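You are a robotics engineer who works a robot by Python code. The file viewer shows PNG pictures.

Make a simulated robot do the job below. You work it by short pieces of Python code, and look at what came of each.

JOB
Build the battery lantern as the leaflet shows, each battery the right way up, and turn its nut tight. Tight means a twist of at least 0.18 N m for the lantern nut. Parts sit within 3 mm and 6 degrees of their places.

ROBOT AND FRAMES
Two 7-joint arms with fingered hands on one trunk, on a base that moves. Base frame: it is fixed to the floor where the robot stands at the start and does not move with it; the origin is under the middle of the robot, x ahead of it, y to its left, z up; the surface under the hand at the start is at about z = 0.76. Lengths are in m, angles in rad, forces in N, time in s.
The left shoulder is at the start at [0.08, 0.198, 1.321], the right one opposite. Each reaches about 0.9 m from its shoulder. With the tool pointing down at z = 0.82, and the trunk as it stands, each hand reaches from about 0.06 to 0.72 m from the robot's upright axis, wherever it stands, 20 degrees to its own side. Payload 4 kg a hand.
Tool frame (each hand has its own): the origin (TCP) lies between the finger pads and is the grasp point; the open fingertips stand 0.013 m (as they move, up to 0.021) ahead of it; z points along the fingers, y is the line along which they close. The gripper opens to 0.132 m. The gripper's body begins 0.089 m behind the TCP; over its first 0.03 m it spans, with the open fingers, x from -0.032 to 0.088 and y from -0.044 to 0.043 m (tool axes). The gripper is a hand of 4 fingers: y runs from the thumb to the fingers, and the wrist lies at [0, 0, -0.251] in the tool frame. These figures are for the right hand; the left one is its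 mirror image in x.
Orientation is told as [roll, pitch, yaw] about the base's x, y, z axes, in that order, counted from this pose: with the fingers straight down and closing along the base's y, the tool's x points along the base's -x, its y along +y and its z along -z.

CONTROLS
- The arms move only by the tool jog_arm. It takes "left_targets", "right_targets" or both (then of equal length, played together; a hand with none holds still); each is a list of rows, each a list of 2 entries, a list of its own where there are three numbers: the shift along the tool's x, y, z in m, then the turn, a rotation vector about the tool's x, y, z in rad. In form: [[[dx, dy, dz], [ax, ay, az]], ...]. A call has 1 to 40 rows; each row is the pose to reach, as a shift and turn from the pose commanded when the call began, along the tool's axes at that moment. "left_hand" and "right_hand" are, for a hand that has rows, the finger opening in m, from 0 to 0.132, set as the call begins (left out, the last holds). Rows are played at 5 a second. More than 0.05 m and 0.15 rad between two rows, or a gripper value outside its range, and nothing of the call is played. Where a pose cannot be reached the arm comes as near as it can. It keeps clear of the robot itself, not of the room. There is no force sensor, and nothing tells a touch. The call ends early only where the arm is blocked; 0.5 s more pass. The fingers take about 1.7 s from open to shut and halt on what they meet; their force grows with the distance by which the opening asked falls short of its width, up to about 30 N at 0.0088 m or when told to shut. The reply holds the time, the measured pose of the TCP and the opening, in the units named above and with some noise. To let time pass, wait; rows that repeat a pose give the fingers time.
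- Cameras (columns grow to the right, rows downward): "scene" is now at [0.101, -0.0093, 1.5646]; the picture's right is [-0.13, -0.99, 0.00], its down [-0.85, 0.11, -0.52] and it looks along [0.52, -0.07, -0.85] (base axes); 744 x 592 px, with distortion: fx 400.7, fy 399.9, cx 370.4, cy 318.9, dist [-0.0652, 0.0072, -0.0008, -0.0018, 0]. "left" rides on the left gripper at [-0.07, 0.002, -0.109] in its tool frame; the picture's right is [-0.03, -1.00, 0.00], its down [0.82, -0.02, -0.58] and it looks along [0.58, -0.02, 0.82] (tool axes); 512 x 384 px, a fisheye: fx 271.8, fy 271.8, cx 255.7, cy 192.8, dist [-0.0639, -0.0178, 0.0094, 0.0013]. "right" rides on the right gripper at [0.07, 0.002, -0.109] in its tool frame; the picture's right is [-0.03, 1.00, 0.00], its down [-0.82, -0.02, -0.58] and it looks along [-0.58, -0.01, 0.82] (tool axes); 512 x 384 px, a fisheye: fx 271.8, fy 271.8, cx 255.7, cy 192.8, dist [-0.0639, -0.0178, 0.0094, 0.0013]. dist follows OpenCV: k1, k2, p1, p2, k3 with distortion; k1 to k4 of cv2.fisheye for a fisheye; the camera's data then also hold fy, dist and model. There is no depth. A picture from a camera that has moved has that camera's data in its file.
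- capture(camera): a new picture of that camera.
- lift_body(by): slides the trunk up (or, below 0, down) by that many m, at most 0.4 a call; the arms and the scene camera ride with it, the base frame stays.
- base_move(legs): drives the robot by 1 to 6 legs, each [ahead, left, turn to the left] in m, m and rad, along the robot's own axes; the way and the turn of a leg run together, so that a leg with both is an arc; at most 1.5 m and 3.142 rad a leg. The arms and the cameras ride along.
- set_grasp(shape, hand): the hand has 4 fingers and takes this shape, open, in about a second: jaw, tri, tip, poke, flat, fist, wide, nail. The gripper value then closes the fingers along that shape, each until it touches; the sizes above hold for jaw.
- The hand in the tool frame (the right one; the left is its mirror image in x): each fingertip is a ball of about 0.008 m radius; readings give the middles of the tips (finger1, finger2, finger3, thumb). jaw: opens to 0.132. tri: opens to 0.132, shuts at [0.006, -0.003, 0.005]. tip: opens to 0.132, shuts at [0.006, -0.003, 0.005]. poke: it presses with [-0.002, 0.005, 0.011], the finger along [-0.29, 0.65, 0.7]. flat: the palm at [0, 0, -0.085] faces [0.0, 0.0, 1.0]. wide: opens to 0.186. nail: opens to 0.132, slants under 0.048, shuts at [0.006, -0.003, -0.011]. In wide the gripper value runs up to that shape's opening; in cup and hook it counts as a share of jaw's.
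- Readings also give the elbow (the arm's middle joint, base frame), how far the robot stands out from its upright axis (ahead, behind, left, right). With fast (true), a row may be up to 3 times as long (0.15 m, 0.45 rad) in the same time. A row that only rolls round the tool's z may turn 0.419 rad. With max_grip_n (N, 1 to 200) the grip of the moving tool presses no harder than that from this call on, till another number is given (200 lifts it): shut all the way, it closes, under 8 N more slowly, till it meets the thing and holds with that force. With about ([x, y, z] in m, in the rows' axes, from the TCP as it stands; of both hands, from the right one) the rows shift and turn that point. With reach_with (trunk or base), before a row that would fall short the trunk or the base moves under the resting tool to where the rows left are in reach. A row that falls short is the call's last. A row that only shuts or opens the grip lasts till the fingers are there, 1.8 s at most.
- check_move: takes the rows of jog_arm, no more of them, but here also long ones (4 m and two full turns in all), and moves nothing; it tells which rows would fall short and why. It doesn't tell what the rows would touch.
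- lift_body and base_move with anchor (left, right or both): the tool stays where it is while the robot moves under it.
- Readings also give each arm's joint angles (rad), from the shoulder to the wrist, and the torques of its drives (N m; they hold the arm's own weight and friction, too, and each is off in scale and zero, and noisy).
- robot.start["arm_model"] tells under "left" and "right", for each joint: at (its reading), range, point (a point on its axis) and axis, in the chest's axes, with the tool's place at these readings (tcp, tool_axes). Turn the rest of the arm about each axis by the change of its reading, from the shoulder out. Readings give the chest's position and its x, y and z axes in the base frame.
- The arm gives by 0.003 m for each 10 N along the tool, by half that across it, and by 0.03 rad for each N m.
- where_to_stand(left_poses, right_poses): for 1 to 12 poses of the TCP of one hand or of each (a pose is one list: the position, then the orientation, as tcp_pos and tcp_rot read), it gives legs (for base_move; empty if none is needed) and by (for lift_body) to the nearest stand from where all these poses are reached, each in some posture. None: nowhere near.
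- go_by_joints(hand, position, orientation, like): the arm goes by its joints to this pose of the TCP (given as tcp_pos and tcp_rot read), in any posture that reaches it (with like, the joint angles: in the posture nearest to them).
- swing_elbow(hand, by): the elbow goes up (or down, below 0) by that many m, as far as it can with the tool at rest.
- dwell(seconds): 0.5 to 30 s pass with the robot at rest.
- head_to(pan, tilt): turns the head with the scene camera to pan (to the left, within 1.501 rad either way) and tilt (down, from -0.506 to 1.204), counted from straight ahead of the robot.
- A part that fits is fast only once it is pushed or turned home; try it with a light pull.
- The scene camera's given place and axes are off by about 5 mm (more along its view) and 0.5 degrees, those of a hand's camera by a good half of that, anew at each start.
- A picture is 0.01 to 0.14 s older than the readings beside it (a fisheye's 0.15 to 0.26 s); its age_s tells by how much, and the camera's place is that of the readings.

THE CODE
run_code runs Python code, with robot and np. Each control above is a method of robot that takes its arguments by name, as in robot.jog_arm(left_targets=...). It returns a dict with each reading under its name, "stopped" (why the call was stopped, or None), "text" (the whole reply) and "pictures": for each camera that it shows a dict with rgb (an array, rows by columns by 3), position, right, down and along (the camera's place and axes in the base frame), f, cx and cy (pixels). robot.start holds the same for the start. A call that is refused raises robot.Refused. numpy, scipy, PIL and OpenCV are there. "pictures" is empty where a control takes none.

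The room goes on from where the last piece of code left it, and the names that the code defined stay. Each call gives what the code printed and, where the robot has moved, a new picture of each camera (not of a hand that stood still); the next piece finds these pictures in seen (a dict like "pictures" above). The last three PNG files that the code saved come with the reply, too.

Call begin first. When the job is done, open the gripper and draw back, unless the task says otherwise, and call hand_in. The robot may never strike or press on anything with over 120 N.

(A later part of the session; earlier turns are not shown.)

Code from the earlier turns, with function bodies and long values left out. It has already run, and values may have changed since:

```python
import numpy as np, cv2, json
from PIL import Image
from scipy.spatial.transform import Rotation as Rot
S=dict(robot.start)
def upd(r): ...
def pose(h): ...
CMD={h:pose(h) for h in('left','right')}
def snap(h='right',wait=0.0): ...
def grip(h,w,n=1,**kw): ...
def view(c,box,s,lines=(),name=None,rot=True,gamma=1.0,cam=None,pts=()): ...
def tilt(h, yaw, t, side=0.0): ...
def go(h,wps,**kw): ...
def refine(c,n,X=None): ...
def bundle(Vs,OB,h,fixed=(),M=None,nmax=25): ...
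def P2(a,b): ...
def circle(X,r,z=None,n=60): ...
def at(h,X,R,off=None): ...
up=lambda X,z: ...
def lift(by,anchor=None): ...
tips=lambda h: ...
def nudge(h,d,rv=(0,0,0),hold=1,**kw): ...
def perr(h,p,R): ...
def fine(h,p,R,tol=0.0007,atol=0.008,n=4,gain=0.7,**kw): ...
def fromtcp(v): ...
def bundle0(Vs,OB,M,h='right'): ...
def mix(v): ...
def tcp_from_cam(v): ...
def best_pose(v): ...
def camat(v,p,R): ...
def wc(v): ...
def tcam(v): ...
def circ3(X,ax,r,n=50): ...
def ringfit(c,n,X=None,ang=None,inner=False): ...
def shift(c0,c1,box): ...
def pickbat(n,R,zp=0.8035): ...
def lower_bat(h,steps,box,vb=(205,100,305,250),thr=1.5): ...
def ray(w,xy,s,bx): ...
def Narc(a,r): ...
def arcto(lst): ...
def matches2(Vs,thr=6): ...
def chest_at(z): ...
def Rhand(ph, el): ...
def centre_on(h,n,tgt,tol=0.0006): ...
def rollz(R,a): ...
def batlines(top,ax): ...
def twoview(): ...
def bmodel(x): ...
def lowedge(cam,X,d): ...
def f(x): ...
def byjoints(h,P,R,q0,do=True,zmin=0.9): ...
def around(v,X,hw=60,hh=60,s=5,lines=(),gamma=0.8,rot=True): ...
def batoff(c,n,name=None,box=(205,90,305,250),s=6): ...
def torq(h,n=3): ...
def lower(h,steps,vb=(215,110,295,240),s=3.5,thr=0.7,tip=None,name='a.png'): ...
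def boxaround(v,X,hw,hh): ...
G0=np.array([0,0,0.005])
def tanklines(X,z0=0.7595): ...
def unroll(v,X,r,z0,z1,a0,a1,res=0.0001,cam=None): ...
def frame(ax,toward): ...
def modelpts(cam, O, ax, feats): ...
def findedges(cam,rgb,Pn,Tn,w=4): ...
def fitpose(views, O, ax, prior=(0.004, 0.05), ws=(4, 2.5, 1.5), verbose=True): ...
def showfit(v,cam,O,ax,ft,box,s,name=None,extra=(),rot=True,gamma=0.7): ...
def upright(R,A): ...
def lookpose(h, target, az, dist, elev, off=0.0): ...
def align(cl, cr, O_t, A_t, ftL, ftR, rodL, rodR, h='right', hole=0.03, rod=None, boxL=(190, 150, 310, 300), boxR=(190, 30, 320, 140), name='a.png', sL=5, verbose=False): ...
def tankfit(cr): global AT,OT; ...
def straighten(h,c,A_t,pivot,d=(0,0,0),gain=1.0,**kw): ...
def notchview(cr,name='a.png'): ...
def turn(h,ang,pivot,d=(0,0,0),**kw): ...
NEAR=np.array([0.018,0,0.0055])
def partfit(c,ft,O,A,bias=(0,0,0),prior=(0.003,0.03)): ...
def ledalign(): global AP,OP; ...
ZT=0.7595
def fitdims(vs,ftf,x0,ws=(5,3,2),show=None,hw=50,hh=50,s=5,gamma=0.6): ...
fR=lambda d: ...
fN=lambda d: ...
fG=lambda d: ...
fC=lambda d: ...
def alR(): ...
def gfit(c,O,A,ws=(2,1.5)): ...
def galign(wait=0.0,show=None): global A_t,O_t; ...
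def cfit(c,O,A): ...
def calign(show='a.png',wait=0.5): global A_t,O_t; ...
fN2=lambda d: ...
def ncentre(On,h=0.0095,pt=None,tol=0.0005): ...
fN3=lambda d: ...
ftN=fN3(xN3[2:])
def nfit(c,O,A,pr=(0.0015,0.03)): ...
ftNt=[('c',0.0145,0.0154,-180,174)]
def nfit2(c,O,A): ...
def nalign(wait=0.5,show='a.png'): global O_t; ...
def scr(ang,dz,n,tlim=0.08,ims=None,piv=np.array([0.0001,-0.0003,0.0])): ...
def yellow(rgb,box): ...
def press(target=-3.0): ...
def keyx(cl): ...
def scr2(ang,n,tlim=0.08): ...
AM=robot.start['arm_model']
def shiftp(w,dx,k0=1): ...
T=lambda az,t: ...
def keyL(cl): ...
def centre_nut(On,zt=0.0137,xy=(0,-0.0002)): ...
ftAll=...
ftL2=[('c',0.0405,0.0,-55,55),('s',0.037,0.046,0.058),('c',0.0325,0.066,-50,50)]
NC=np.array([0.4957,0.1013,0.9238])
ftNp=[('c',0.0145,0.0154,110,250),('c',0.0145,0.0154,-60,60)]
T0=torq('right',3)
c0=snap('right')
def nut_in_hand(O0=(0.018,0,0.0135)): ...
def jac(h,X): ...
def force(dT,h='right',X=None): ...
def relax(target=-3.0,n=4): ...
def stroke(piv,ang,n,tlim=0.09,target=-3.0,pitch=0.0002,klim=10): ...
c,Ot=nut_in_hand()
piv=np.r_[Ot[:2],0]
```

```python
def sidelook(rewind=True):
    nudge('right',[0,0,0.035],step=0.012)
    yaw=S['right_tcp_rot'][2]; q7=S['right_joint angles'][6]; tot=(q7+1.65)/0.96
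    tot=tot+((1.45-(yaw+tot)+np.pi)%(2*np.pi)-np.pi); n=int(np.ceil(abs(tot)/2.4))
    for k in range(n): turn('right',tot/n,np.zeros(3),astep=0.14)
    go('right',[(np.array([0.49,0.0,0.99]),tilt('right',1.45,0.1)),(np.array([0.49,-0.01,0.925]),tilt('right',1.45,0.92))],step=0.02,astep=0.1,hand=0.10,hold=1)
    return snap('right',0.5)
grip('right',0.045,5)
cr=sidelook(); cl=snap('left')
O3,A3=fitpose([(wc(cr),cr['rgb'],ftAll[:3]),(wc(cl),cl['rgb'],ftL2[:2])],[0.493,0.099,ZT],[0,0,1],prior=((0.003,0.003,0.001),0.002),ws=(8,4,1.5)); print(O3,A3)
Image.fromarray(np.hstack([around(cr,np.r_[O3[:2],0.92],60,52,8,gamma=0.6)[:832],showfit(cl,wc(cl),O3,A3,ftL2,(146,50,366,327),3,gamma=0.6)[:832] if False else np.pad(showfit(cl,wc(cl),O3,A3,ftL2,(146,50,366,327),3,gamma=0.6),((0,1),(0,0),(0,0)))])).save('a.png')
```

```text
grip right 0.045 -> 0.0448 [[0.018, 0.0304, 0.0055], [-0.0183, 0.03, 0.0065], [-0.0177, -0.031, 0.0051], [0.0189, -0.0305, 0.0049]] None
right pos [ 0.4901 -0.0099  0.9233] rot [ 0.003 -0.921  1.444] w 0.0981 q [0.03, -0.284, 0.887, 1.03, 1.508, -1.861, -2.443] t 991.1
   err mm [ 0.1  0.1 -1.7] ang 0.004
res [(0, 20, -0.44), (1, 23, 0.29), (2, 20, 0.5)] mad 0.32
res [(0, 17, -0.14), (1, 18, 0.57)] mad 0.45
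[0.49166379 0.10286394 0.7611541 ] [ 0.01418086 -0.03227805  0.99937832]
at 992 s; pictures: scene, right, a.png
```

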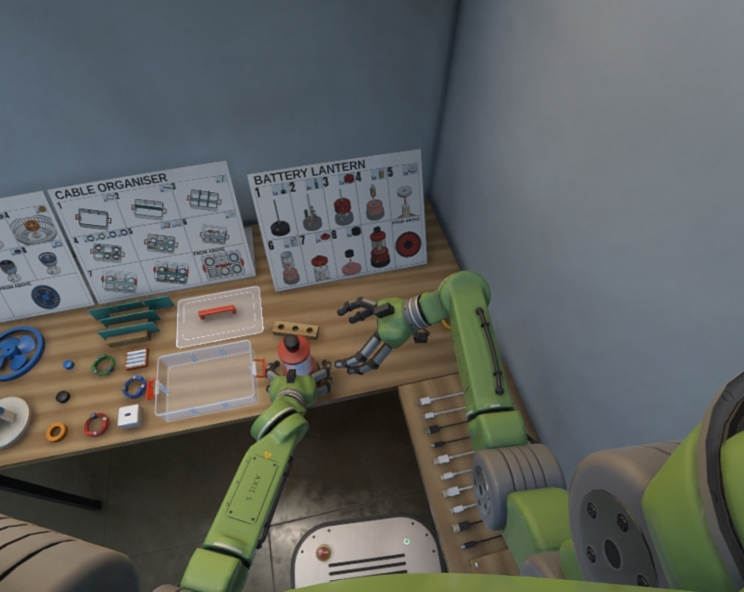

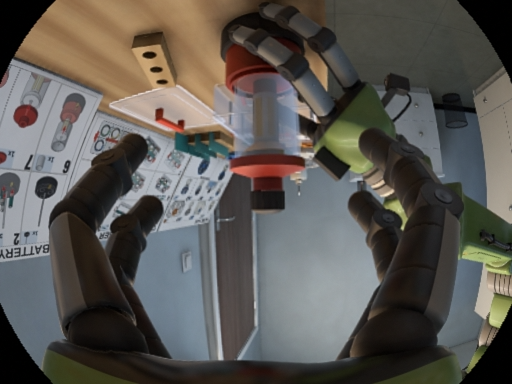

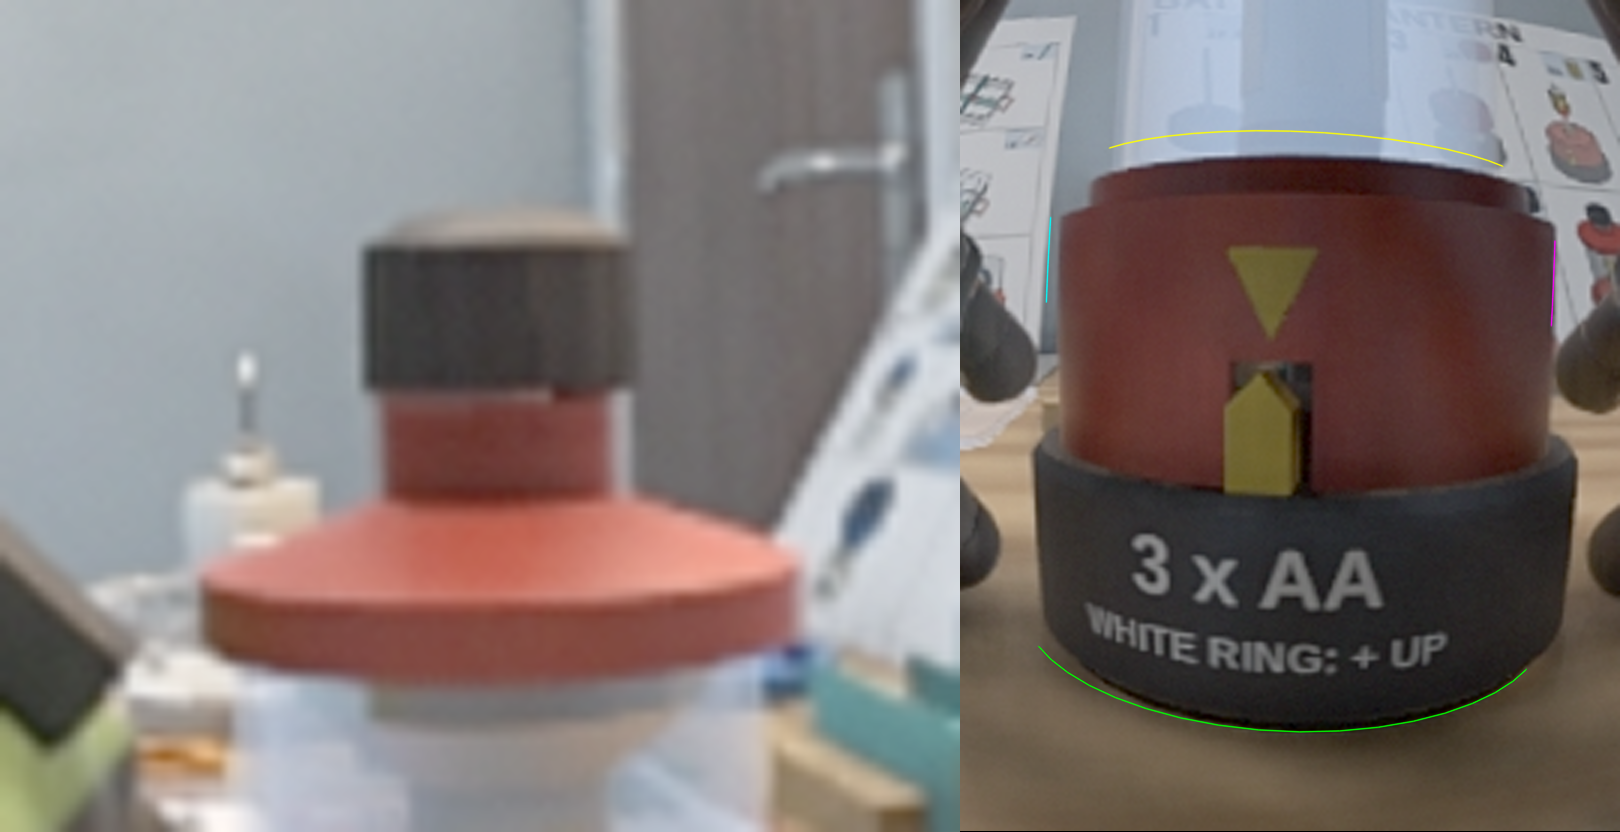

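```python
NC=np.array([0.4942,0.1008,0.9228])
go('right',[(np.array([0.49,0.0,0.99]),tilt('right',1.45,0.1)),(np.array([0.50,0.05,0.99]),tilt('right',1.8,0.0)),at('right',NC+[0,0,0.045],tilt('right',2.5,0),NEAR)],step=0.02,astep=0.1,hand=0.044,hold=1)
On=centre_nut(NC,zt=0.0133,xy=(0.0177,0.0))
cl=snap('left'); pb,Rb=best_pose(cl); e=np.r_[On[:2],ZT+0.0285]-(pb+Rb@G0); print('left e',e)
nudge('left',e,step=0.003)
T0=torq('right',3); TL1=torq('left',3); print(T0.round(2),TL1.round(2))
grip('right',0.0,3,max_grip_n=10); upd(robot.dwell(seconds=0.5))
relax(-3)
grip('left',0.0,3,max_grip_n=11); upd(robot.dwell(seconds=0.5))
relax(-3); print('left F',force(torq('left',1)-TL1,'left',np.array([0.495,0.101,0.79])).round(2),S['left_fingertips'])
c,Ot=nut_in_hand(); print(Ot,S['right_fingertips']); piv=np.r_[Ot[:2],0]
Image.fromarray(np.hstack([view(snap('left'),(106,50,406,330),2.5,gamma=0.6),showfit(c,tcam(c),Ot,[0,0,-1.],ftNp,(186,80,326,220),5,gamma=0.5)])).save('a.png')
```

```text
right pos [0.481  0.1117 0.9744] rot [-2.000e-03 -1.000e-03  2.496e+00] w 0.0437 q [-0.658, 0.218, 0.876, 0.799, 0.925, -2.421, -2.484] t 996.8
   err mm [1.2 0.1 1.1] ang 0.005
  nut [0.4942 0.1001 0.9229] e [ -0.8  -0.2 -37.7]
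  nut [0.4942 0.0997 0.9233] e [-0.2  0.7  0. ]
  nut [0.494  0.0993 0.9235] e [-0.2 -0.4  1. ]
  nut [0.4949 0.1001 0.924 ] e [-0.   0.9 -0.5]
left e [-0.00444744 -0.00120798  0.00249663]
[ 0.25 15.49 10.38  4.52  0.02 -0.15  0.02] [ 0.25  3.03  8.41  6.74 -0.22  0.35 -0.03]
grip right 0.0 -> 0.0205 [[0.0179, 0.0218, 0.0056], [-0.0176, 0.0115, 0.0047], [-0.0174, -0.0074, 0.0046], [0.0192, -0.0226, 0.0058]] None
  F [-1.41 -0.51  1.6  -0.03]
  F [ 1.73  1.15 -1.74 -0.  ]
  F [-1.76  0.16 -1.52  0.01]
  F [ 0.63 -0.1  -1.7  -0.  ]
grip left 0.0 -> 0.0701 [[-0.0187, 0.0459, 0.0047], [0.0182, 0.0392, 0.0049], [0.0183, -0.0386, 0.005], [-0.0191, -0.0446, 0.0053]] None
  F [-0.25  0.72 -1.42 -0.01]
  F [-1.59  1.44 -1.69 -0.03]
  F [-1.21  1.28 -1.57 -0.04]
  F [-0.82  1.09 -1.82 -0.01]
left F [ 1.74 -1.47 -1.26 -0.01] [[-0.0187, 0.0459, 0.0047], [0.0189, 0.0363, 0.0052], [0.0183, -0.0348, 0.0047], [-0.0191, -0.0446, 0.0053]]
[ 0.01950118 -0.00053075  0.00948051] [[0.0182, 0.0165, 0.0043], [-0.0186, 0.0065, 0.005], [-0.0175, -0.0021, 0.0046], [0.0184, -0.0173, 0.004]]
at 1020 s; pictures: scene, right, left, a.png
```

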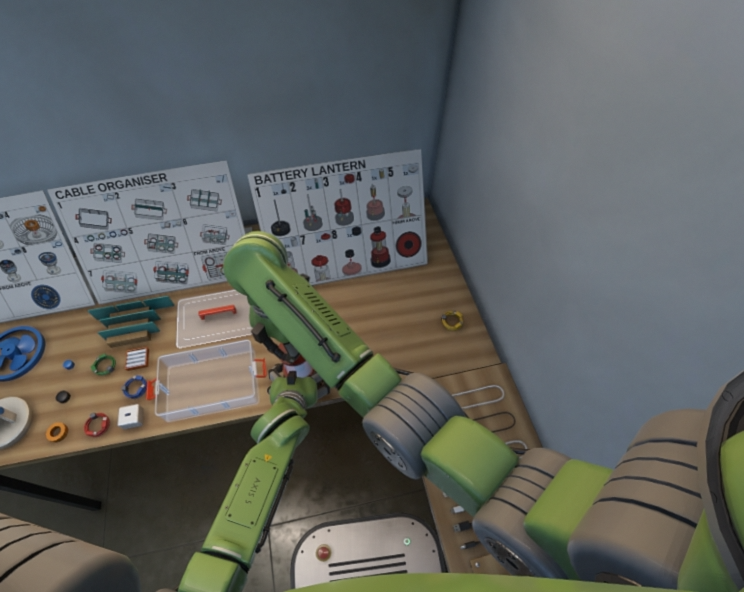

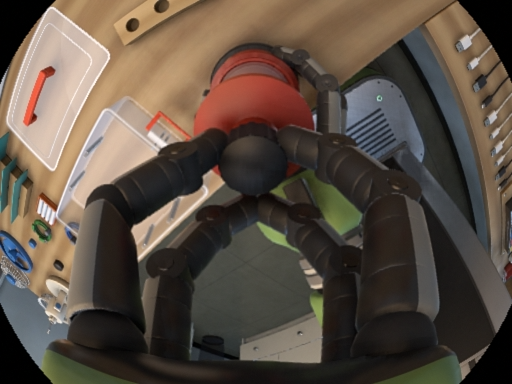

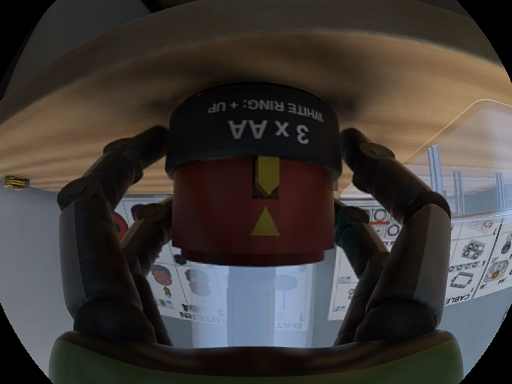

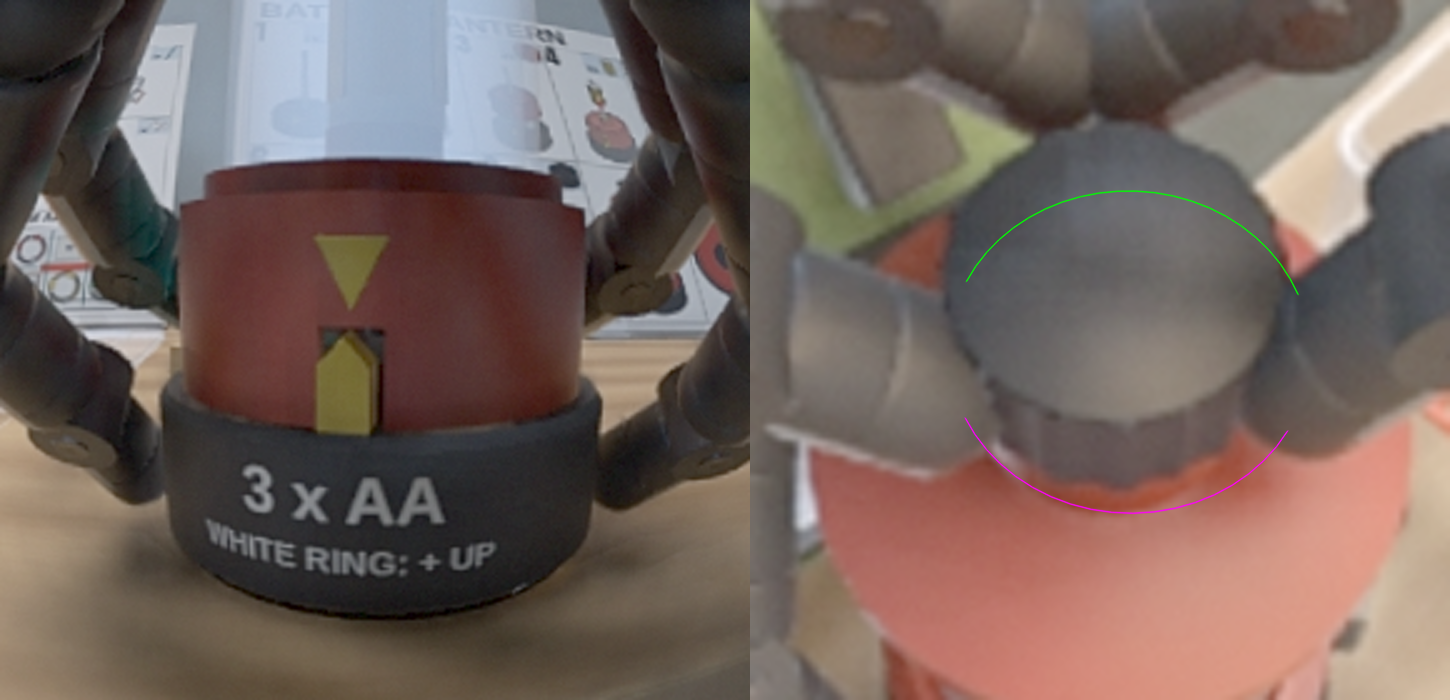

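```python
grip('right',0.044,4)
p,R=CMD['right']; nudge('right',[0,0,0.003],step=0.003)
c=snap('right',0.5); pb,Rb=best_pose(c)
O,A=fitpose([(wc(c),c['rgb'],ftN)],[0.4935,0.0995,0.9232],[0,0,1.],prior=((0.003,0.003,0.0005),0.003),ws=(8,4,1.5)); print(O)
On=centre_nut(O,zt=0.0133,xy=(0.018,0.0))
c0=snap('right'); T0=torq('right',2); print(T0.round(2),'left F',force(np.array(S['left_joint torques'])-TL1,'left',np.array([0.495,0.101,0.79])).round(2))
grip('right',0.0,3,max_grip_n=10); nudge('right',[0,0,-0.0015],step=0.003)
c,Ot=nut_in_hand(); print(Ot,S['right_fingertips'],force(np.array(S['right_joint torques'])-T0).round(2)); piv=np.r_[Ot[:2],0]
Image.fromarray(np.hstack([view(c0,(186,80,326,220),5,gamma=0.5),showfit(c,tcam(c),Ot,[0,0,-1.],ftNp,(186,80,326,220),5,gamma=0.5)])).save('a.png')
def stroke3(piv,ang,n,tlim=0.09,pitch=0.00017,klim=12):
    k0=keyL(snap('left')); ims=[]; hit=False
    for i in range(n):
        if S['right_joint angles'][6]-ang>2.92: print('end of wrist travel'); break
        r=turn('right',ang,piv,d=(0,0,pitch*ang)); T_=np.array(S['right_joint torques'])-T0; F=force(T_)
        TLd=np.array(S['left_joint torques'])-TL1; FL=force(TLd,'left',np.array([0.495,0.101,0.79]))
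        k=keyL(snap('left')); c,O=nut_in_hand(); ft=np.array(S['right_fingertips']); ims.append(view(c,(196,95,316,205),2.2,gamma=0.5))
        print('q7',S['right_joint angles'][6],'t7',T_[6].round(2),'F',F.round(2),'FL',FL.round(2),'key',round(k-k0,1),'nut',(O*1e3).round(1),'tips',ft[0,1],ft[3,1])
        if r['stopped'] or abs(T_[6])>tlim or abs(k-k0)>klim or np.linalg.norm(F[:2])>7 or abs(O[0]-0.018)>0.003: print('STOP'); hit=True; break
    if ims: Image.fromarray(np.hstack(ims[-7:])).save('b.png')
    return hit
if abs(Ot[0]-0.018)<0.0012: hit=stroke3(piv,-0.3,19,tlim=0.11)
```

```text
grip right 0.044 -> 0.0455 [[0.0174, 0.0304, 0.0051], [-0.0176, 0.0303, 0.0047], [-0.018, -0.0287, 0.0041], [0.0188, -0.0299, 0.0047]] None
res [(0, 20, 0.27), (1, 21, -0.11), (2, 24, -0.1), (3, 20, -0.14)] mad 0.35
[0.49144737 0.09938951 0.92400575]
  nut [0.4914 0.0994 0.924 ] e [-5.   3.   0.3]
  nut [0.4914 0.0993 0.9237] e [-0.2  0.5 -1. ]
  nut [0.492  0.1001 0.9233] e [-0.2 -0.7  0.7]
  nut [0.4914 0.0997 0.9239] e [-0.   0.5  0.4]
[ 2.700e-01  1.547e+01  1.032e+01  4.520e+00  1.000e-02 -1.300e-01
  5.000e-02] left F [ 0.71  0.03  0.93 -0.04]
grip right 0.0 -> 0.0239 [[0.0185, 0.0236, 0.0048], [-0.0182, 0.0127, 0.0052], [-0.0186, -0.0117, 0.0055], [0.0176, -0.0228, 0.0057]] None
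[ 0.01701669 -0.0008052   0.01334021] [[0.0179, 0.0208, 0.0054], [-0.0179, 0.0062, 0.0059], [-0.0175, -0.0067, 0.0052], [0.0183, -0.0221, 0.005]] [-0.43 -0.11 -0.65  0.03]
q7 -2.285 t7 0.02 F [ 1.03  0.35 -0.06 -0.04] FL [ 3.76 -0.3  -1.46 -0.01] key -0.0 nut [16.9 -0.7 13.3] tips 0.0202 -0.0201
q7 -2.016 t7 0.0 F [ 0.52 -0.03  0.06 -0.01] FL [ 1.66  0.34  0.16 -0.03] key -0.2 nut [16.8 -0.8 13.2] tips 0.0202 -0.0201
q7 -1.74 t7 0.0 F [-0.93 -0.54  1.76  0.02] FL [-4.22  0.51  4.67  0.19] key 0.1 nut [16.8 -0.7 13.4] tips 0.0202 -0.0201
q7 -1.468 t7 0.01 F [-0.96 -0.13  1.45  0.01] FL [0.6  0.24 0.69 0.08] key 0.3 nut [16.9 -0.7 13.4] tips 0.0202 -0.0201
q7 -1.19 t7 0.04 F [-1.01  0.7   1.46 -0.02] FL [-0.14 -0.17  1.16 -0.  ] key 0.1 nut [18.  -0.7 11.7] tips 0.0182 -0.0201
q7 -0.925 t7 -0.01 F [-0.81  0.1   0.93  0.02] FL [-0.48 -0.22  1.26  0.06] key 0.4 nut [17.7 -0.9 11.7] tips 0.0182 -0.0201
q7 -0.646 t7 -0.05 F [-0.01  0.31  0.75  0.05] FL [ 0.51 -0.24  1.    0.06] key 0.1 nut [17.8 -0.9 11.6] tips 0.0182 -0.0201
q7 -0.365 t7 0.0 F [-0.86  0.09 -0.51 -0.  ] FL [ 0.5  -0.28  0.13  0.11] key 0.8 nut [17.4 -0.9 11.9] tips 0.0182 -0.0201
q7 -0.084 t7 -0.04 F [ 0.06  1.5  -0.23  0.05] FL [ 1.52 -1.22 -0.93 -0.09] key 1.5 nut [17.7 -0.9 12.1] tips 0.0182 -0.0203
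q7 0.201 t7 0.0 F [ 0.21  1.3  -1.11  0.  ] FL [ 3.62 -1.24 -2.42  0.05] key 1.2 nut [17.8 -1.  11.9] tips 0.0182 -0.0203
q7 0.483 t7 0.03 F [-0.52  0.78 -1.34 -0.04] FL [-0.72 -1.34  1.45  0.17] key 1.7 nut [17.5 -1.  11.7] tips 0.0182 -0.0203
q7 0.77 t7 0.03 F [-0.35  0.66 -0.24 -0.05] FL [ 2.47 -1.15 -0.57  0.05] key 1.5 nut [16.7 -1.  12.2] tips 0.0182 -0.0203
q7 1.059 t7 0.08 F [ 0.4   0.55 -0.22 -0.08] FL [ 3.4  -0.86 -1.39  0.15] key 1.5 nut [17.4 -1.  10.1] tips 0.0182 -0.0203
q7 1.354 t7 0.05 F [ 0.36  0.59 -3.17 -0.05] FL [ 0.28 -1.42  1.02  0.18] key 1.4 nut [15.7 -0.1 13.3] tips 0.0222 -0.0217
q7 1.655 t7 0.1 F [ 3.94 -2.06 -5.31 -0.01] FL [ 3.36  0.4  -2.32  0.21] key -0.2 nut [20.9  0.9  7.6] tips 0.0236 -0.0173
q7 1.953 t7 0.08 F [ 1.12 -4.36 -1.57  0.01] FL [ 0.83  1.95 -0.37  0.29] key -0.5 nut [18.   1.5 13.2] tips 0.0252 -0.0165
q7 2.248 t7 0.08 F [ 0.19 -3.84 -1.52  0.  ] FL [ 0.6   1.65 -0.51  0.44] key -3.0 nut [18.1  0.1 14. ] tips 0.0225 -0.0145
q7 2.555 t7 0.02 F [-1.71 -3.21 -0.91  0.03] FL [ 1.26  1.7  -1.82  0.43] key -3.2 nut [16.7 -0.9 17.4] tips 0.0187 -0.0121
q7 2.869 t7 0.06 F [-2.67 -0.12 -1.67 -0.06] FL [ 2.24 -0.78 -4.23  0.13] key -1.6 nut [17.5 -0.1 13.9] tips 0.0133 -0.0095
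at 1051 s; pictures: scene, right, a.png, b.png
```

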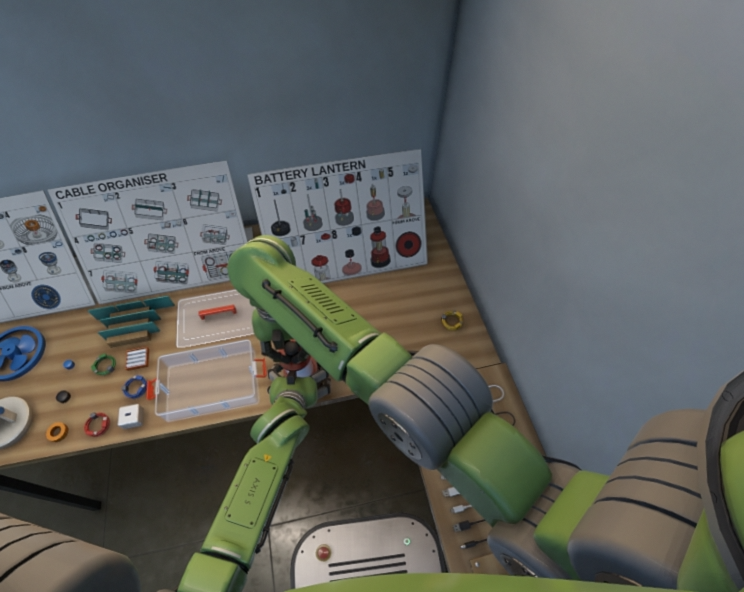

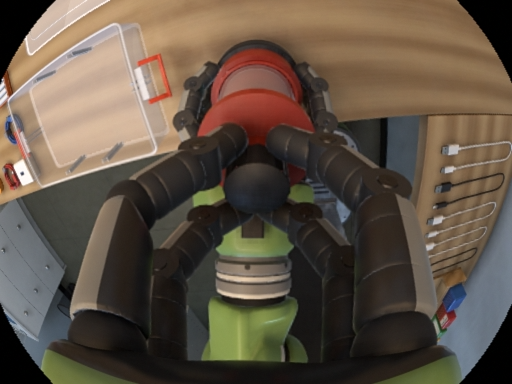

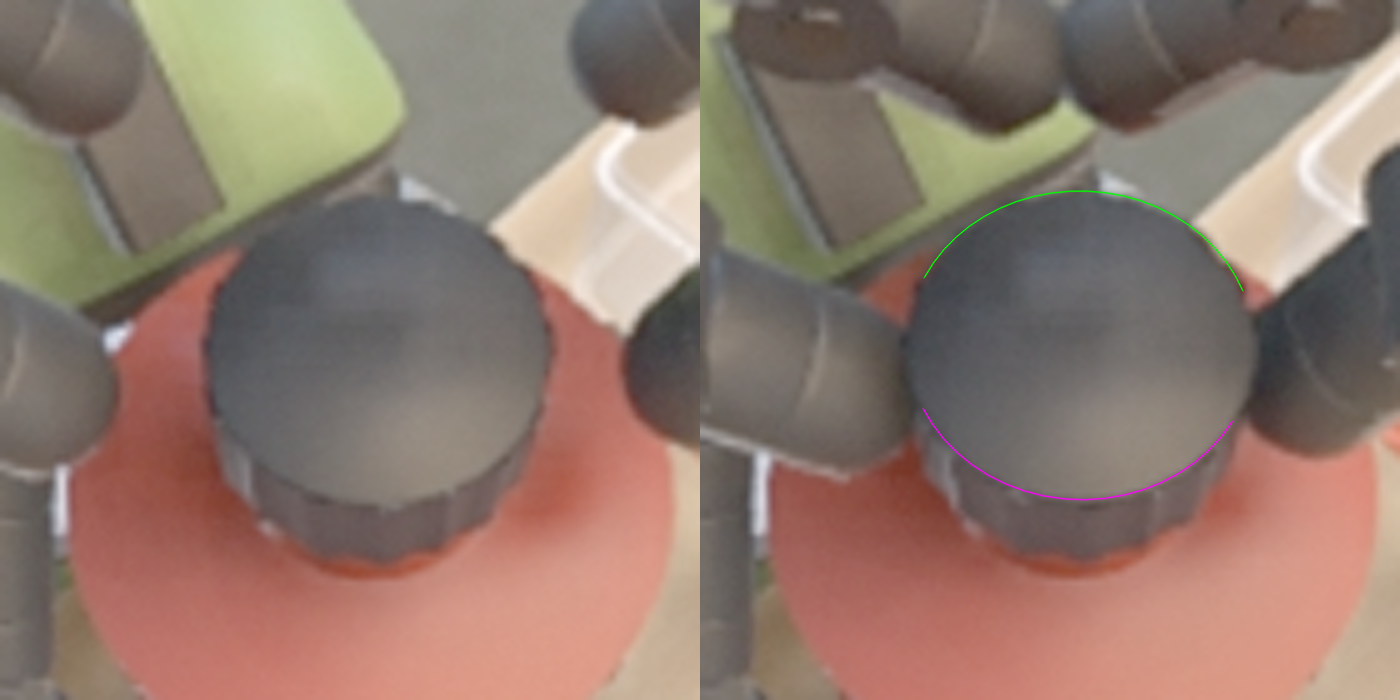

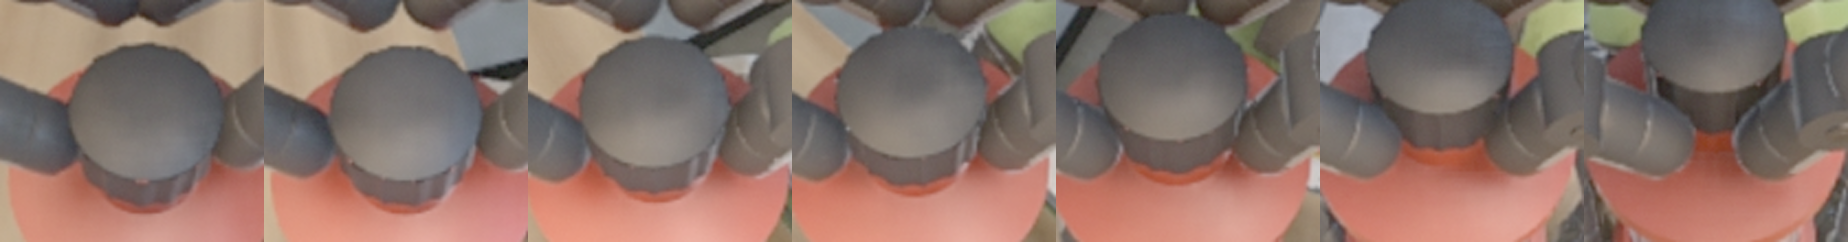

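```python
c=snap('right'); cl=snap('left'); pb,Rb=best_pose(c)
Ot,_=fitpose([(tcam(c),c['rgb'],ftNt)],[0.001,-0.0005,0.0125],[0,0,-1.],prior=((0.004,0.003,0.0005),0.002),ws=(6,3,1.5)); On=pb+Rb@Ot; print(Ot,On)
Ob,Ab=fitpose([(wc(cl),cl['rgb'],[('c',0.0405,0.0,-55,55),('s',0.037,0.046,0.058),('c',0.0405,0.028,-50,50)])],[0.493,0.1,ZT],(On-[0.493,0.1,ZT]),prior=(0.003,0.01),ws=(8,4,1.5)); print(Ob,Ab)
cs=snap('scene')
Image.fromarray(np.hstack([showfit(cl,wc(cl),Ob,Ab,ftL2,(106,50,406,330),2.5,gamma=0.6),showfit(c,tcam(c),Ot,[0,0,-1.],ftNt,(156,30,356,310),2.5,gamma=0.5)])).save('a.png')
print(S['left_fingertips'],S['right_fingertips'])
```

```text
res [(0, 49, 0.04)] mad 0.29
[0.00210858 0.0016512  0.00862714] [0.47764176 0.09896624 0.9268246 ]
res [(0, 15, -0.3), (1, 19, 0.11), (2, 6, 0.26)] mad 0.48
[0.49945313 0.09973654 0.76322017] [-0.24401948 -0.00443714  0.96976018]
[[-0.0173, 0.0468, 0.0054], [0.018, 0.0409, 0.0042], [0.018, -0.038, 0.0046], [-0.0191, -0.044, 0.0056]] [[0.018, 0.0133, 0.0057], [-0.018, 0.0086, 0.0062], [-0.0179, -0.0064, 0.0065], [0.02, -0.0095, 0.0067]]
at 1051 s; pictures: a.png
```

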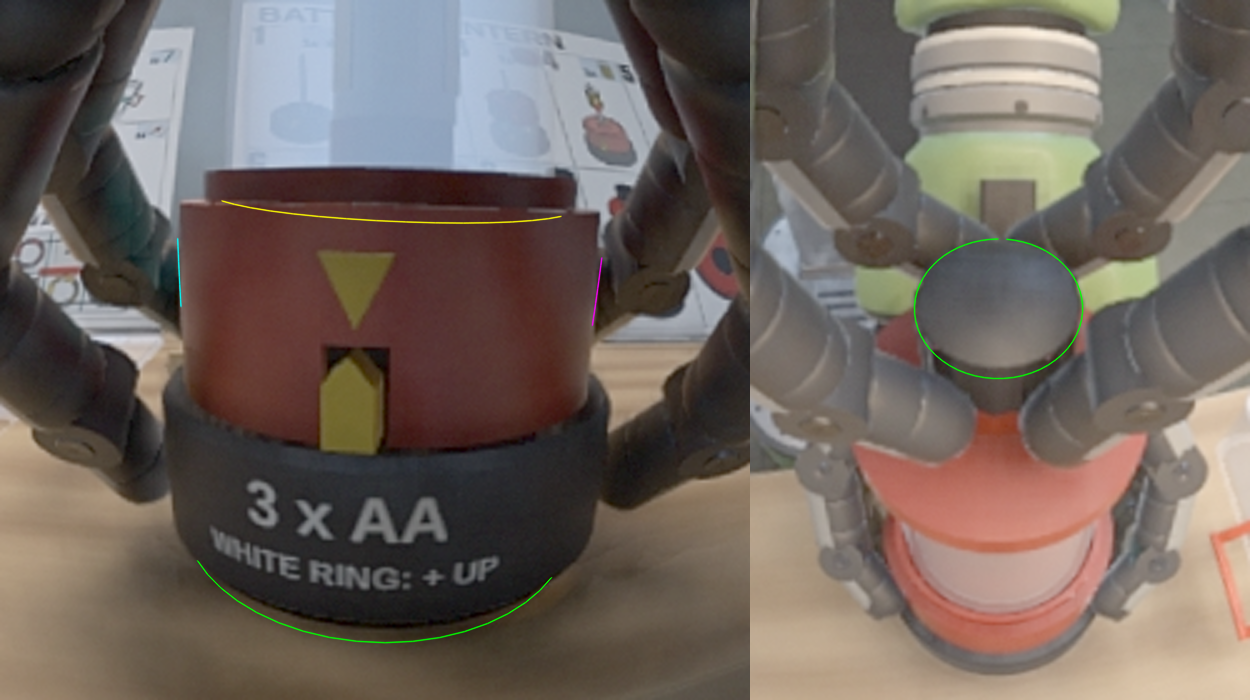

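```python
grip('left',0.094,4)
for i in range(4):
    nudge('right',[0.0037,0.0002,-0.0009],step=0.002); print(force(np.array(S['right_joint torques'])-T0).round(2))
grip('right',0.045,5)
cr=sidelook(); cl=snap('left')
O3,A3=fitpose([(wc(cr),cr['rgb'],ftAll[:3])],[0.491,0.100,ZT],[0,0,1],prior=((0.004,0.002,0.001),0.001),ws=(10,4,1.5)); print(O3,A3)
O4,A4=fitpose([(wc(cl),cl['rgb'],ftL2[:2])],np.r_[O3[0],0.1,ZT],[0,0,1],prior=((0.002,0.003,0.001),0.001),ws=(8,4,1.5)); print(O4,A4)
Image.fromarray(np.hstack([around(cr,np.r_[O3[:2],0.92],60,52,8,gamma=0.6)[:831],showfit(cl,wc(cl),O4,A4,ftL2,(146,50,366,327),3,gamma=0.6)])).save('a.png')
```

```text
grip left 0.094 -> 0.0955 [[-0.0178, 0.0548, 0.0048], [0.0177, 0.0553, 0.0057], [0.0188, -0.055, 0.0046], [-0.0197, -0.0536, 0.0047]] None
[-0.75  1.53 -3.61  0.04]
[-0.16  1.31 -3.8   0.03]
[-0.66  1.63 -3.48  0.01]
[-0.06  1.87 -5.23  0.03]
grip right 0.045 -> 0.0456 [[0.018, 0.0325, 0.0061], [-0.0178, 0.0299, 0.0042], [-0.0174, -0.0299, 0.0054], [0.0182, -0.0298, 0.0046]] None
right pos [ 0.4918 -0.0114  0.9243] rot [-0.008 -0.924  1.453] w 0.1 q [0.031, -0.272, 0.855, 1.063, 1.511, -1.868, -2.438] t 1074.3
   err mm [ 1.8 -1.4 -0.7] ang 0.007
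res [(0, 20, 0.18), (1, 23, -0.04), (2, 20, -0.84)] mad 0.24
[0.49655493 0.09944073 0.75990621] [3.74680398e-05 5.73406353e-05 9.99999998e-01]
res [(0, 15, -0.19), (1, 20, 0.13)] mad 0.45
[0.48820156 0.10122436 0.76426194] [-2.07035908e-04 -1.29643417e-04  9.99999970e-01]
at 1075 s; pictures: scene, right, left, a.png
```

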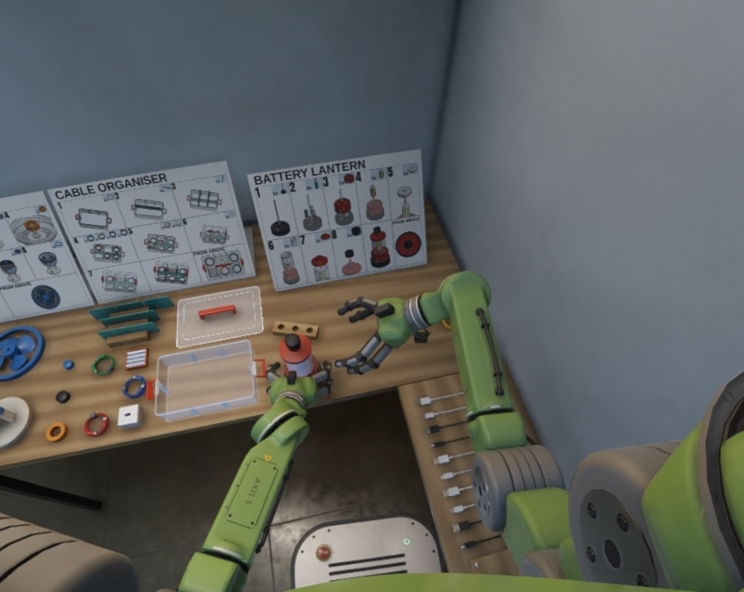

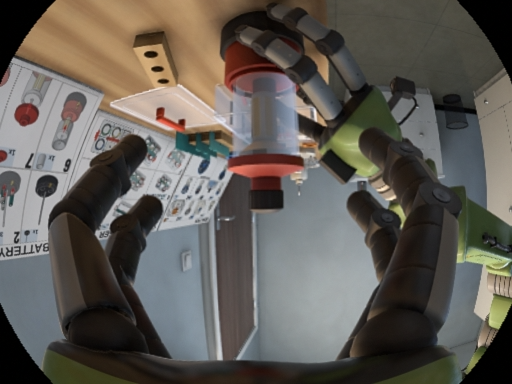

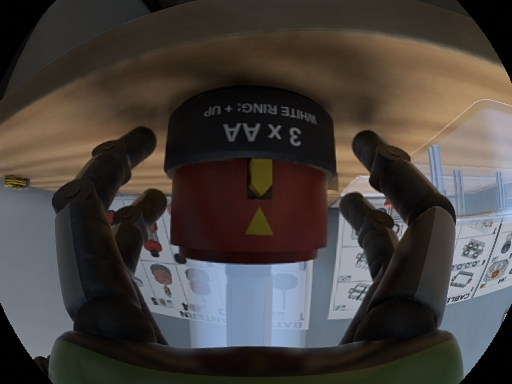

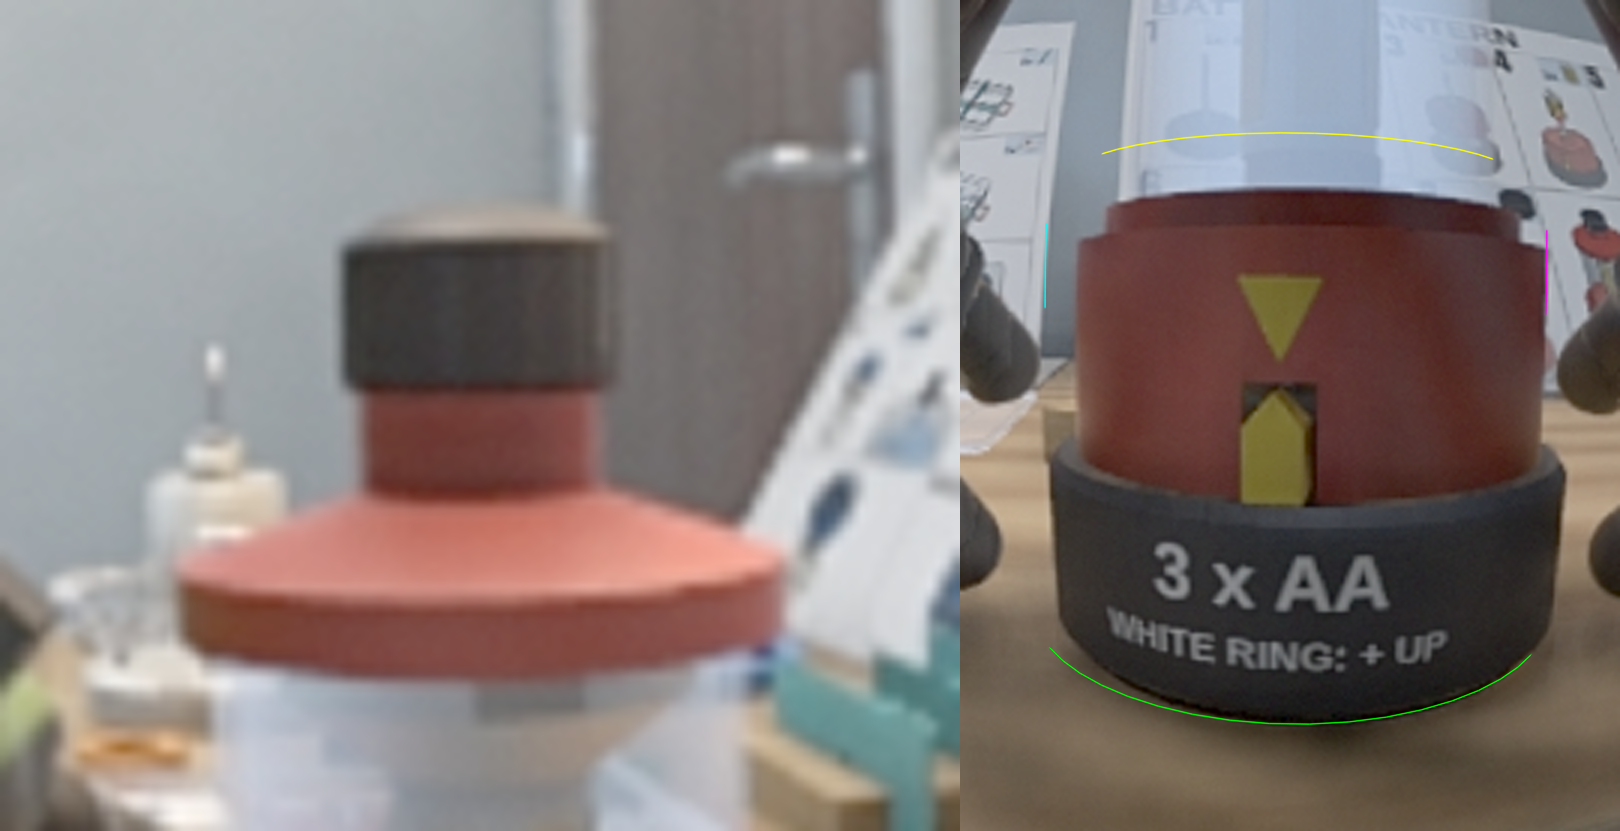

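```python
NC=np.array([0.4960,0.0998,0.9222])
go('right',[(np.array([0.49,0.0,0.99]),tilt('right',1.45,0.1)),(np.array([0.50,0.05,0.99]),tilt('right',1.7,0.0)),at('right',NC+[0,0,0.045],tilt('right',1.85,0),NEAR)],step=0.02,astep=0.1,hand=0.040,hold=1)
On=centre_nut(NC,zt=0.0128,xy=(0.018,-0.0002))
cl=snap('left'); pb,Rb=best_pose(cl); e=np.r_[On[:2],ZT+0.0285]-(pb+Rb@G0); print('left e',e)
nudge('left',e,step=0.003)
c0=snap('right',0.5); cl=snap('left')
Ot,_=fitpose([(tcam(c0),c0['rgb'],ftN)],[0.018,0,0.0128],[0,0,-1.],prior=((0.002,0.002,0.0004),0.002),ws=(3,2,1.5)); print(Ot,S['right_fingertips'])
Image.fromarray(np.hstack([view(cl,(106,50,406,330),2.5,gamma=0.6),showfit(c0,tcam(c0),Ot,[0,0,-1.],ftN,(186,80,326,220),5,gamma=0.5)])).save('a.png')
```

```text
right pos [0.4915 0.1163 0.9719] rot [-0.003  0.     1.847] w 0.0394 q [-0.653, 0.26, 0.897, 0.691, 0.866, -2.337, -1.901] t 1079.0
   err mm [ 0.5 -0.8 -0.8] ang 0.004
  nut [0.4957 0.0978 0.9225] e [ -1.   -0.5 -37. ]
  nut [0.4952 0.0978 0.9227] e [-0.7  0.4 -0. ]
  nut [0.4952 0.0978 0.9227] e [-0.7  0.3 -0.1]
  nut [0.4958 0.0976 0.9227] e [ 0.4 -0.8 -0.4]
left e [ 9.29268787e-04 -3.55196086e-03  1.20905994e-05]
res [(0, 20, 0.29), (1, 20, -0.31), (2, 25, -0.18), (3, 19, -0.61)] mad 0.4
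[ 0.01897323 -0.00029091  0.01299016] [[0.0178, 0.0282, 0.0053], [-0.0181, 0.0277, 0.0041], [-0.0177, -0.0274, 0.0054], [0.0177, -0.0273, 0.0057]]
at 1085 s; pictures: scene, right, left, a.png
```

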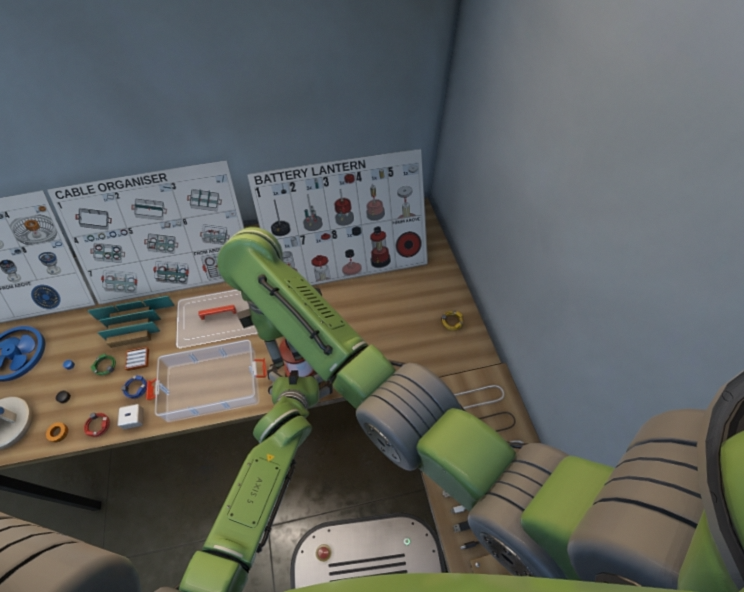

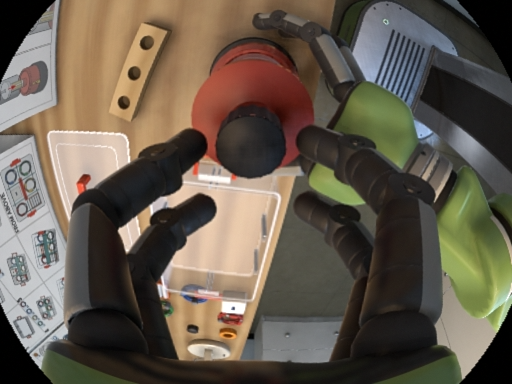

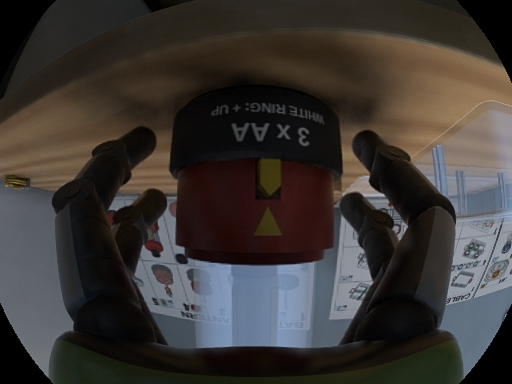

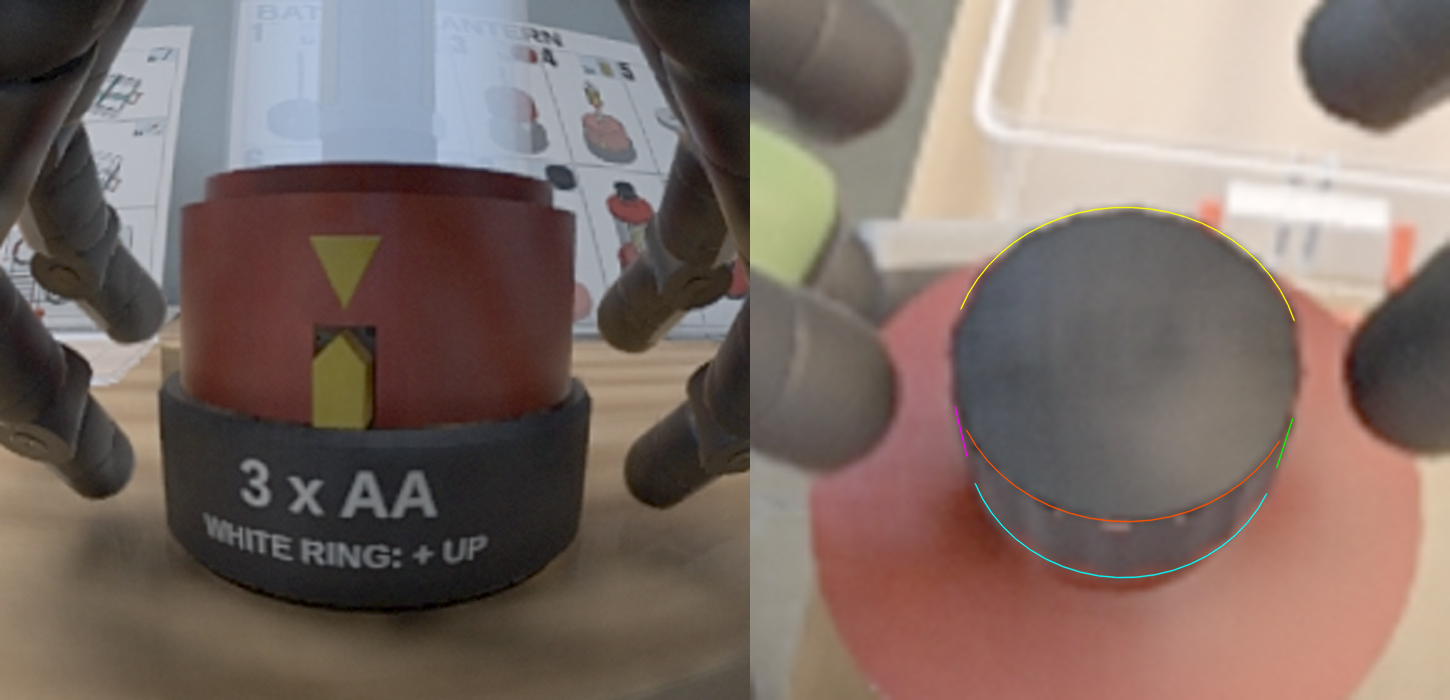

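```python
pb,Rb=best_pose(c0); nudge('right',Rb@np.array([0.0007,0,0]),step=0.003); nudge('left',[0,0.0005,0],step=0.003)
def both(n):
    A=[];B=[]
    for i in range(n): upd(robot.dwell(seconds=0.5)); A.append(S['right_joint torques']); B.append(S['left_joint torques'])
    return np.mean(A,0),np.mean(B,0)
T0,TL1=both(6); print(T0.round(3),TL1.round(3))
def track(O0):
    c=snap('right'); O,_=fitpose([(tcam(c),c['rgb'],ftNp)],O0,[0,0,-1.],prior=((0.003,0.003,0.00005),0.001),ws=(4,3,1.5),verbose=False); return c,O
def report(tag,dT,dL,O):
    p,R=pose('right'); X=p+R@O; F=force(dT,X=X); FL=force(dL,'left',np.r_[X[:2],0.79]); ft=np.array(S['right_fingertips'])
    print(tag,'t',S['t'],'q7',S['right_joint angles'][6],'t7',dT[6].round(3),'F',F.round(2),'FL',FL.round(2),'nut',(O*1e3).round(1),'tips',ft[0,1:],ft[3,1:]); return F
def tighten(goal=0.27,ang=-0.08,n=14,w=0.019,gl=18):
    c,O=track(np.array([0.018,0,0.0128])); print('open',O.round(4)); ims=[view(c,(196,95,316,205),2.2,gamma=0.5)]; k0=keyL(snap('left'))
    grip('left',0.0,2,max_grip_n=gl)
    grip('right',w,3,max_grip_n=200); nudge('right',[0,0,-0.0015],step=0.003)
    c,O=track(O); piv=np.r_[O[:2],0]; log=[]
    report('shut',np.array(S['right_joint torques'])-T0,np.array(S['left_joint torques'])-TL1,O); ims.append(view(c,(196,95,316,205),2.2,gamma=0.5))
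    for i in range(n):
        r=turn('right',ang,piv); dT=np.array(S['right_joint torques'])-T0; dL=np.array(S['left_joint torques'])-TL1
        c,O=track(O); F=report(i,dT,dL,O); k=keyL(snap('left')); print('     key',round(k-k0,1)); ims.append(view(c,(196,95,316,205),2.2,gamma=0.5))
        if r['stopped'] or abs(O[0]-0.018)>0.003 or abs(k-k0)>14 or np.linalg.norm(F[:2])>12: print('ABORT'); break
        if -F[3]>goal and dT[6]>goal-0.06: print('GOAL'); break
    A,B=both(3); c,O=track(O); report('hold',A-T0,B-TL1,O)
    grip('right',0.042,3); grip('left',0.094,3)
    A,B=both(3); report('free',A-T0,B-TL1,O)
    rows=[np.hstack((ims[i:i+6]+[np.zeros_like(ims[0])]*6)[:6]) for i in range(0,len(ims),6)]; Image.fromarray(np.vstack(rows)).save('b.png')
tighten()
```

```text
[ 2.4800e-01  1.6145e+01  1.0477e+01  4.4530e+00 -1.2000e-02 -1.5000e-01
  4.0000e-02] [ 1.770e-01  3.133e+00  8.432e+00  6.758e+00 -2.180e-01  3.280e-01
 -5.000e-03]
open [ 0.0181 -0.0002  0.0128]
grip left 0.0 -> 0.076 [[-0.0174, 0.0468, 0.0052], [0.0177, 0.0427, 0.0053], [0.0179, -0.0435, 0.0053], [-0.0192, -0.0488, 0.0054]] None
grip right 0.019 -> 0.0204 [[0.0174, 0.0226, 0.0062], [-0.0184, 0.0076, 0.0013], [-0.0181, -0.0084, 0.0026], [0.018, -0.0205, 0.0054]] None
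shut t 1093.1 q7 -1.981 t7 0.03 F [ 1.88  0.27 -3.   -0.06] FL [ 0.86 -1.08 -3.37  0.13] nut [17.   1.7 12.8] tips [0.0226 0.0062] [-0.0205  0.0054]
0 t 1094.0 q7 -1.908 t7 -0.03 F [ 2.5   0.41 -2.61 -0.01] FL [ 0.75 -1.33 -2.64  0.18] nut [16.1  1.8 12.8] tips [0.0239 0.0057] [-0.0205  0.0054]
     key 0.3
1 t 1094.9 q7 -1.834 t7 -0.02 F [ 1.42  0.46  0.33 -0.  ] FL [-1.75 -1.19 -0.87  0.13] nut [14.8  1.9 12.8] tips [0.0239 0.0057] [-0.0205  0.0054]
     key 0.5
ABORT
hold t 1096.4 q7 -1.833 t7 -0.03 F [ 1.45  1.5  -0.03  0.01] FL [-0.2  -1.71 -2.57 -0.08] nut [13.6  2.  12.8] tips [0.0239 0.0057] [-0.0196  0.0051]
grip right 0.042 -> 0.0424 [[0.0183, 0.0288, 0.0059], [-0.0183, 0.0295, 0.005], [-0.0181, -0.0296, 0.0053], [0.018, -0.0291, 0.0049]] None
grip left 0.094 -> 0.0938 [[-0.0178, 0.0552, 0.0047], [0.0176, 0.0556, 0.0056], [0.0174, -0.0552, 0.0052], [-0.0173, -0.0554, 0.0054]] None
free t 1101.6 q7 -1.834 t7 0.003 F [ 0.02 -0.01  0.15 -0.  ] FL [ 1.19  0.16 -1.03  0.  ] nut [13.6  2.  12.8] tips [0.0288 0.0059] [-0.0291  0.0049]
at 1102 s; pictures: scene, right, b.png
```

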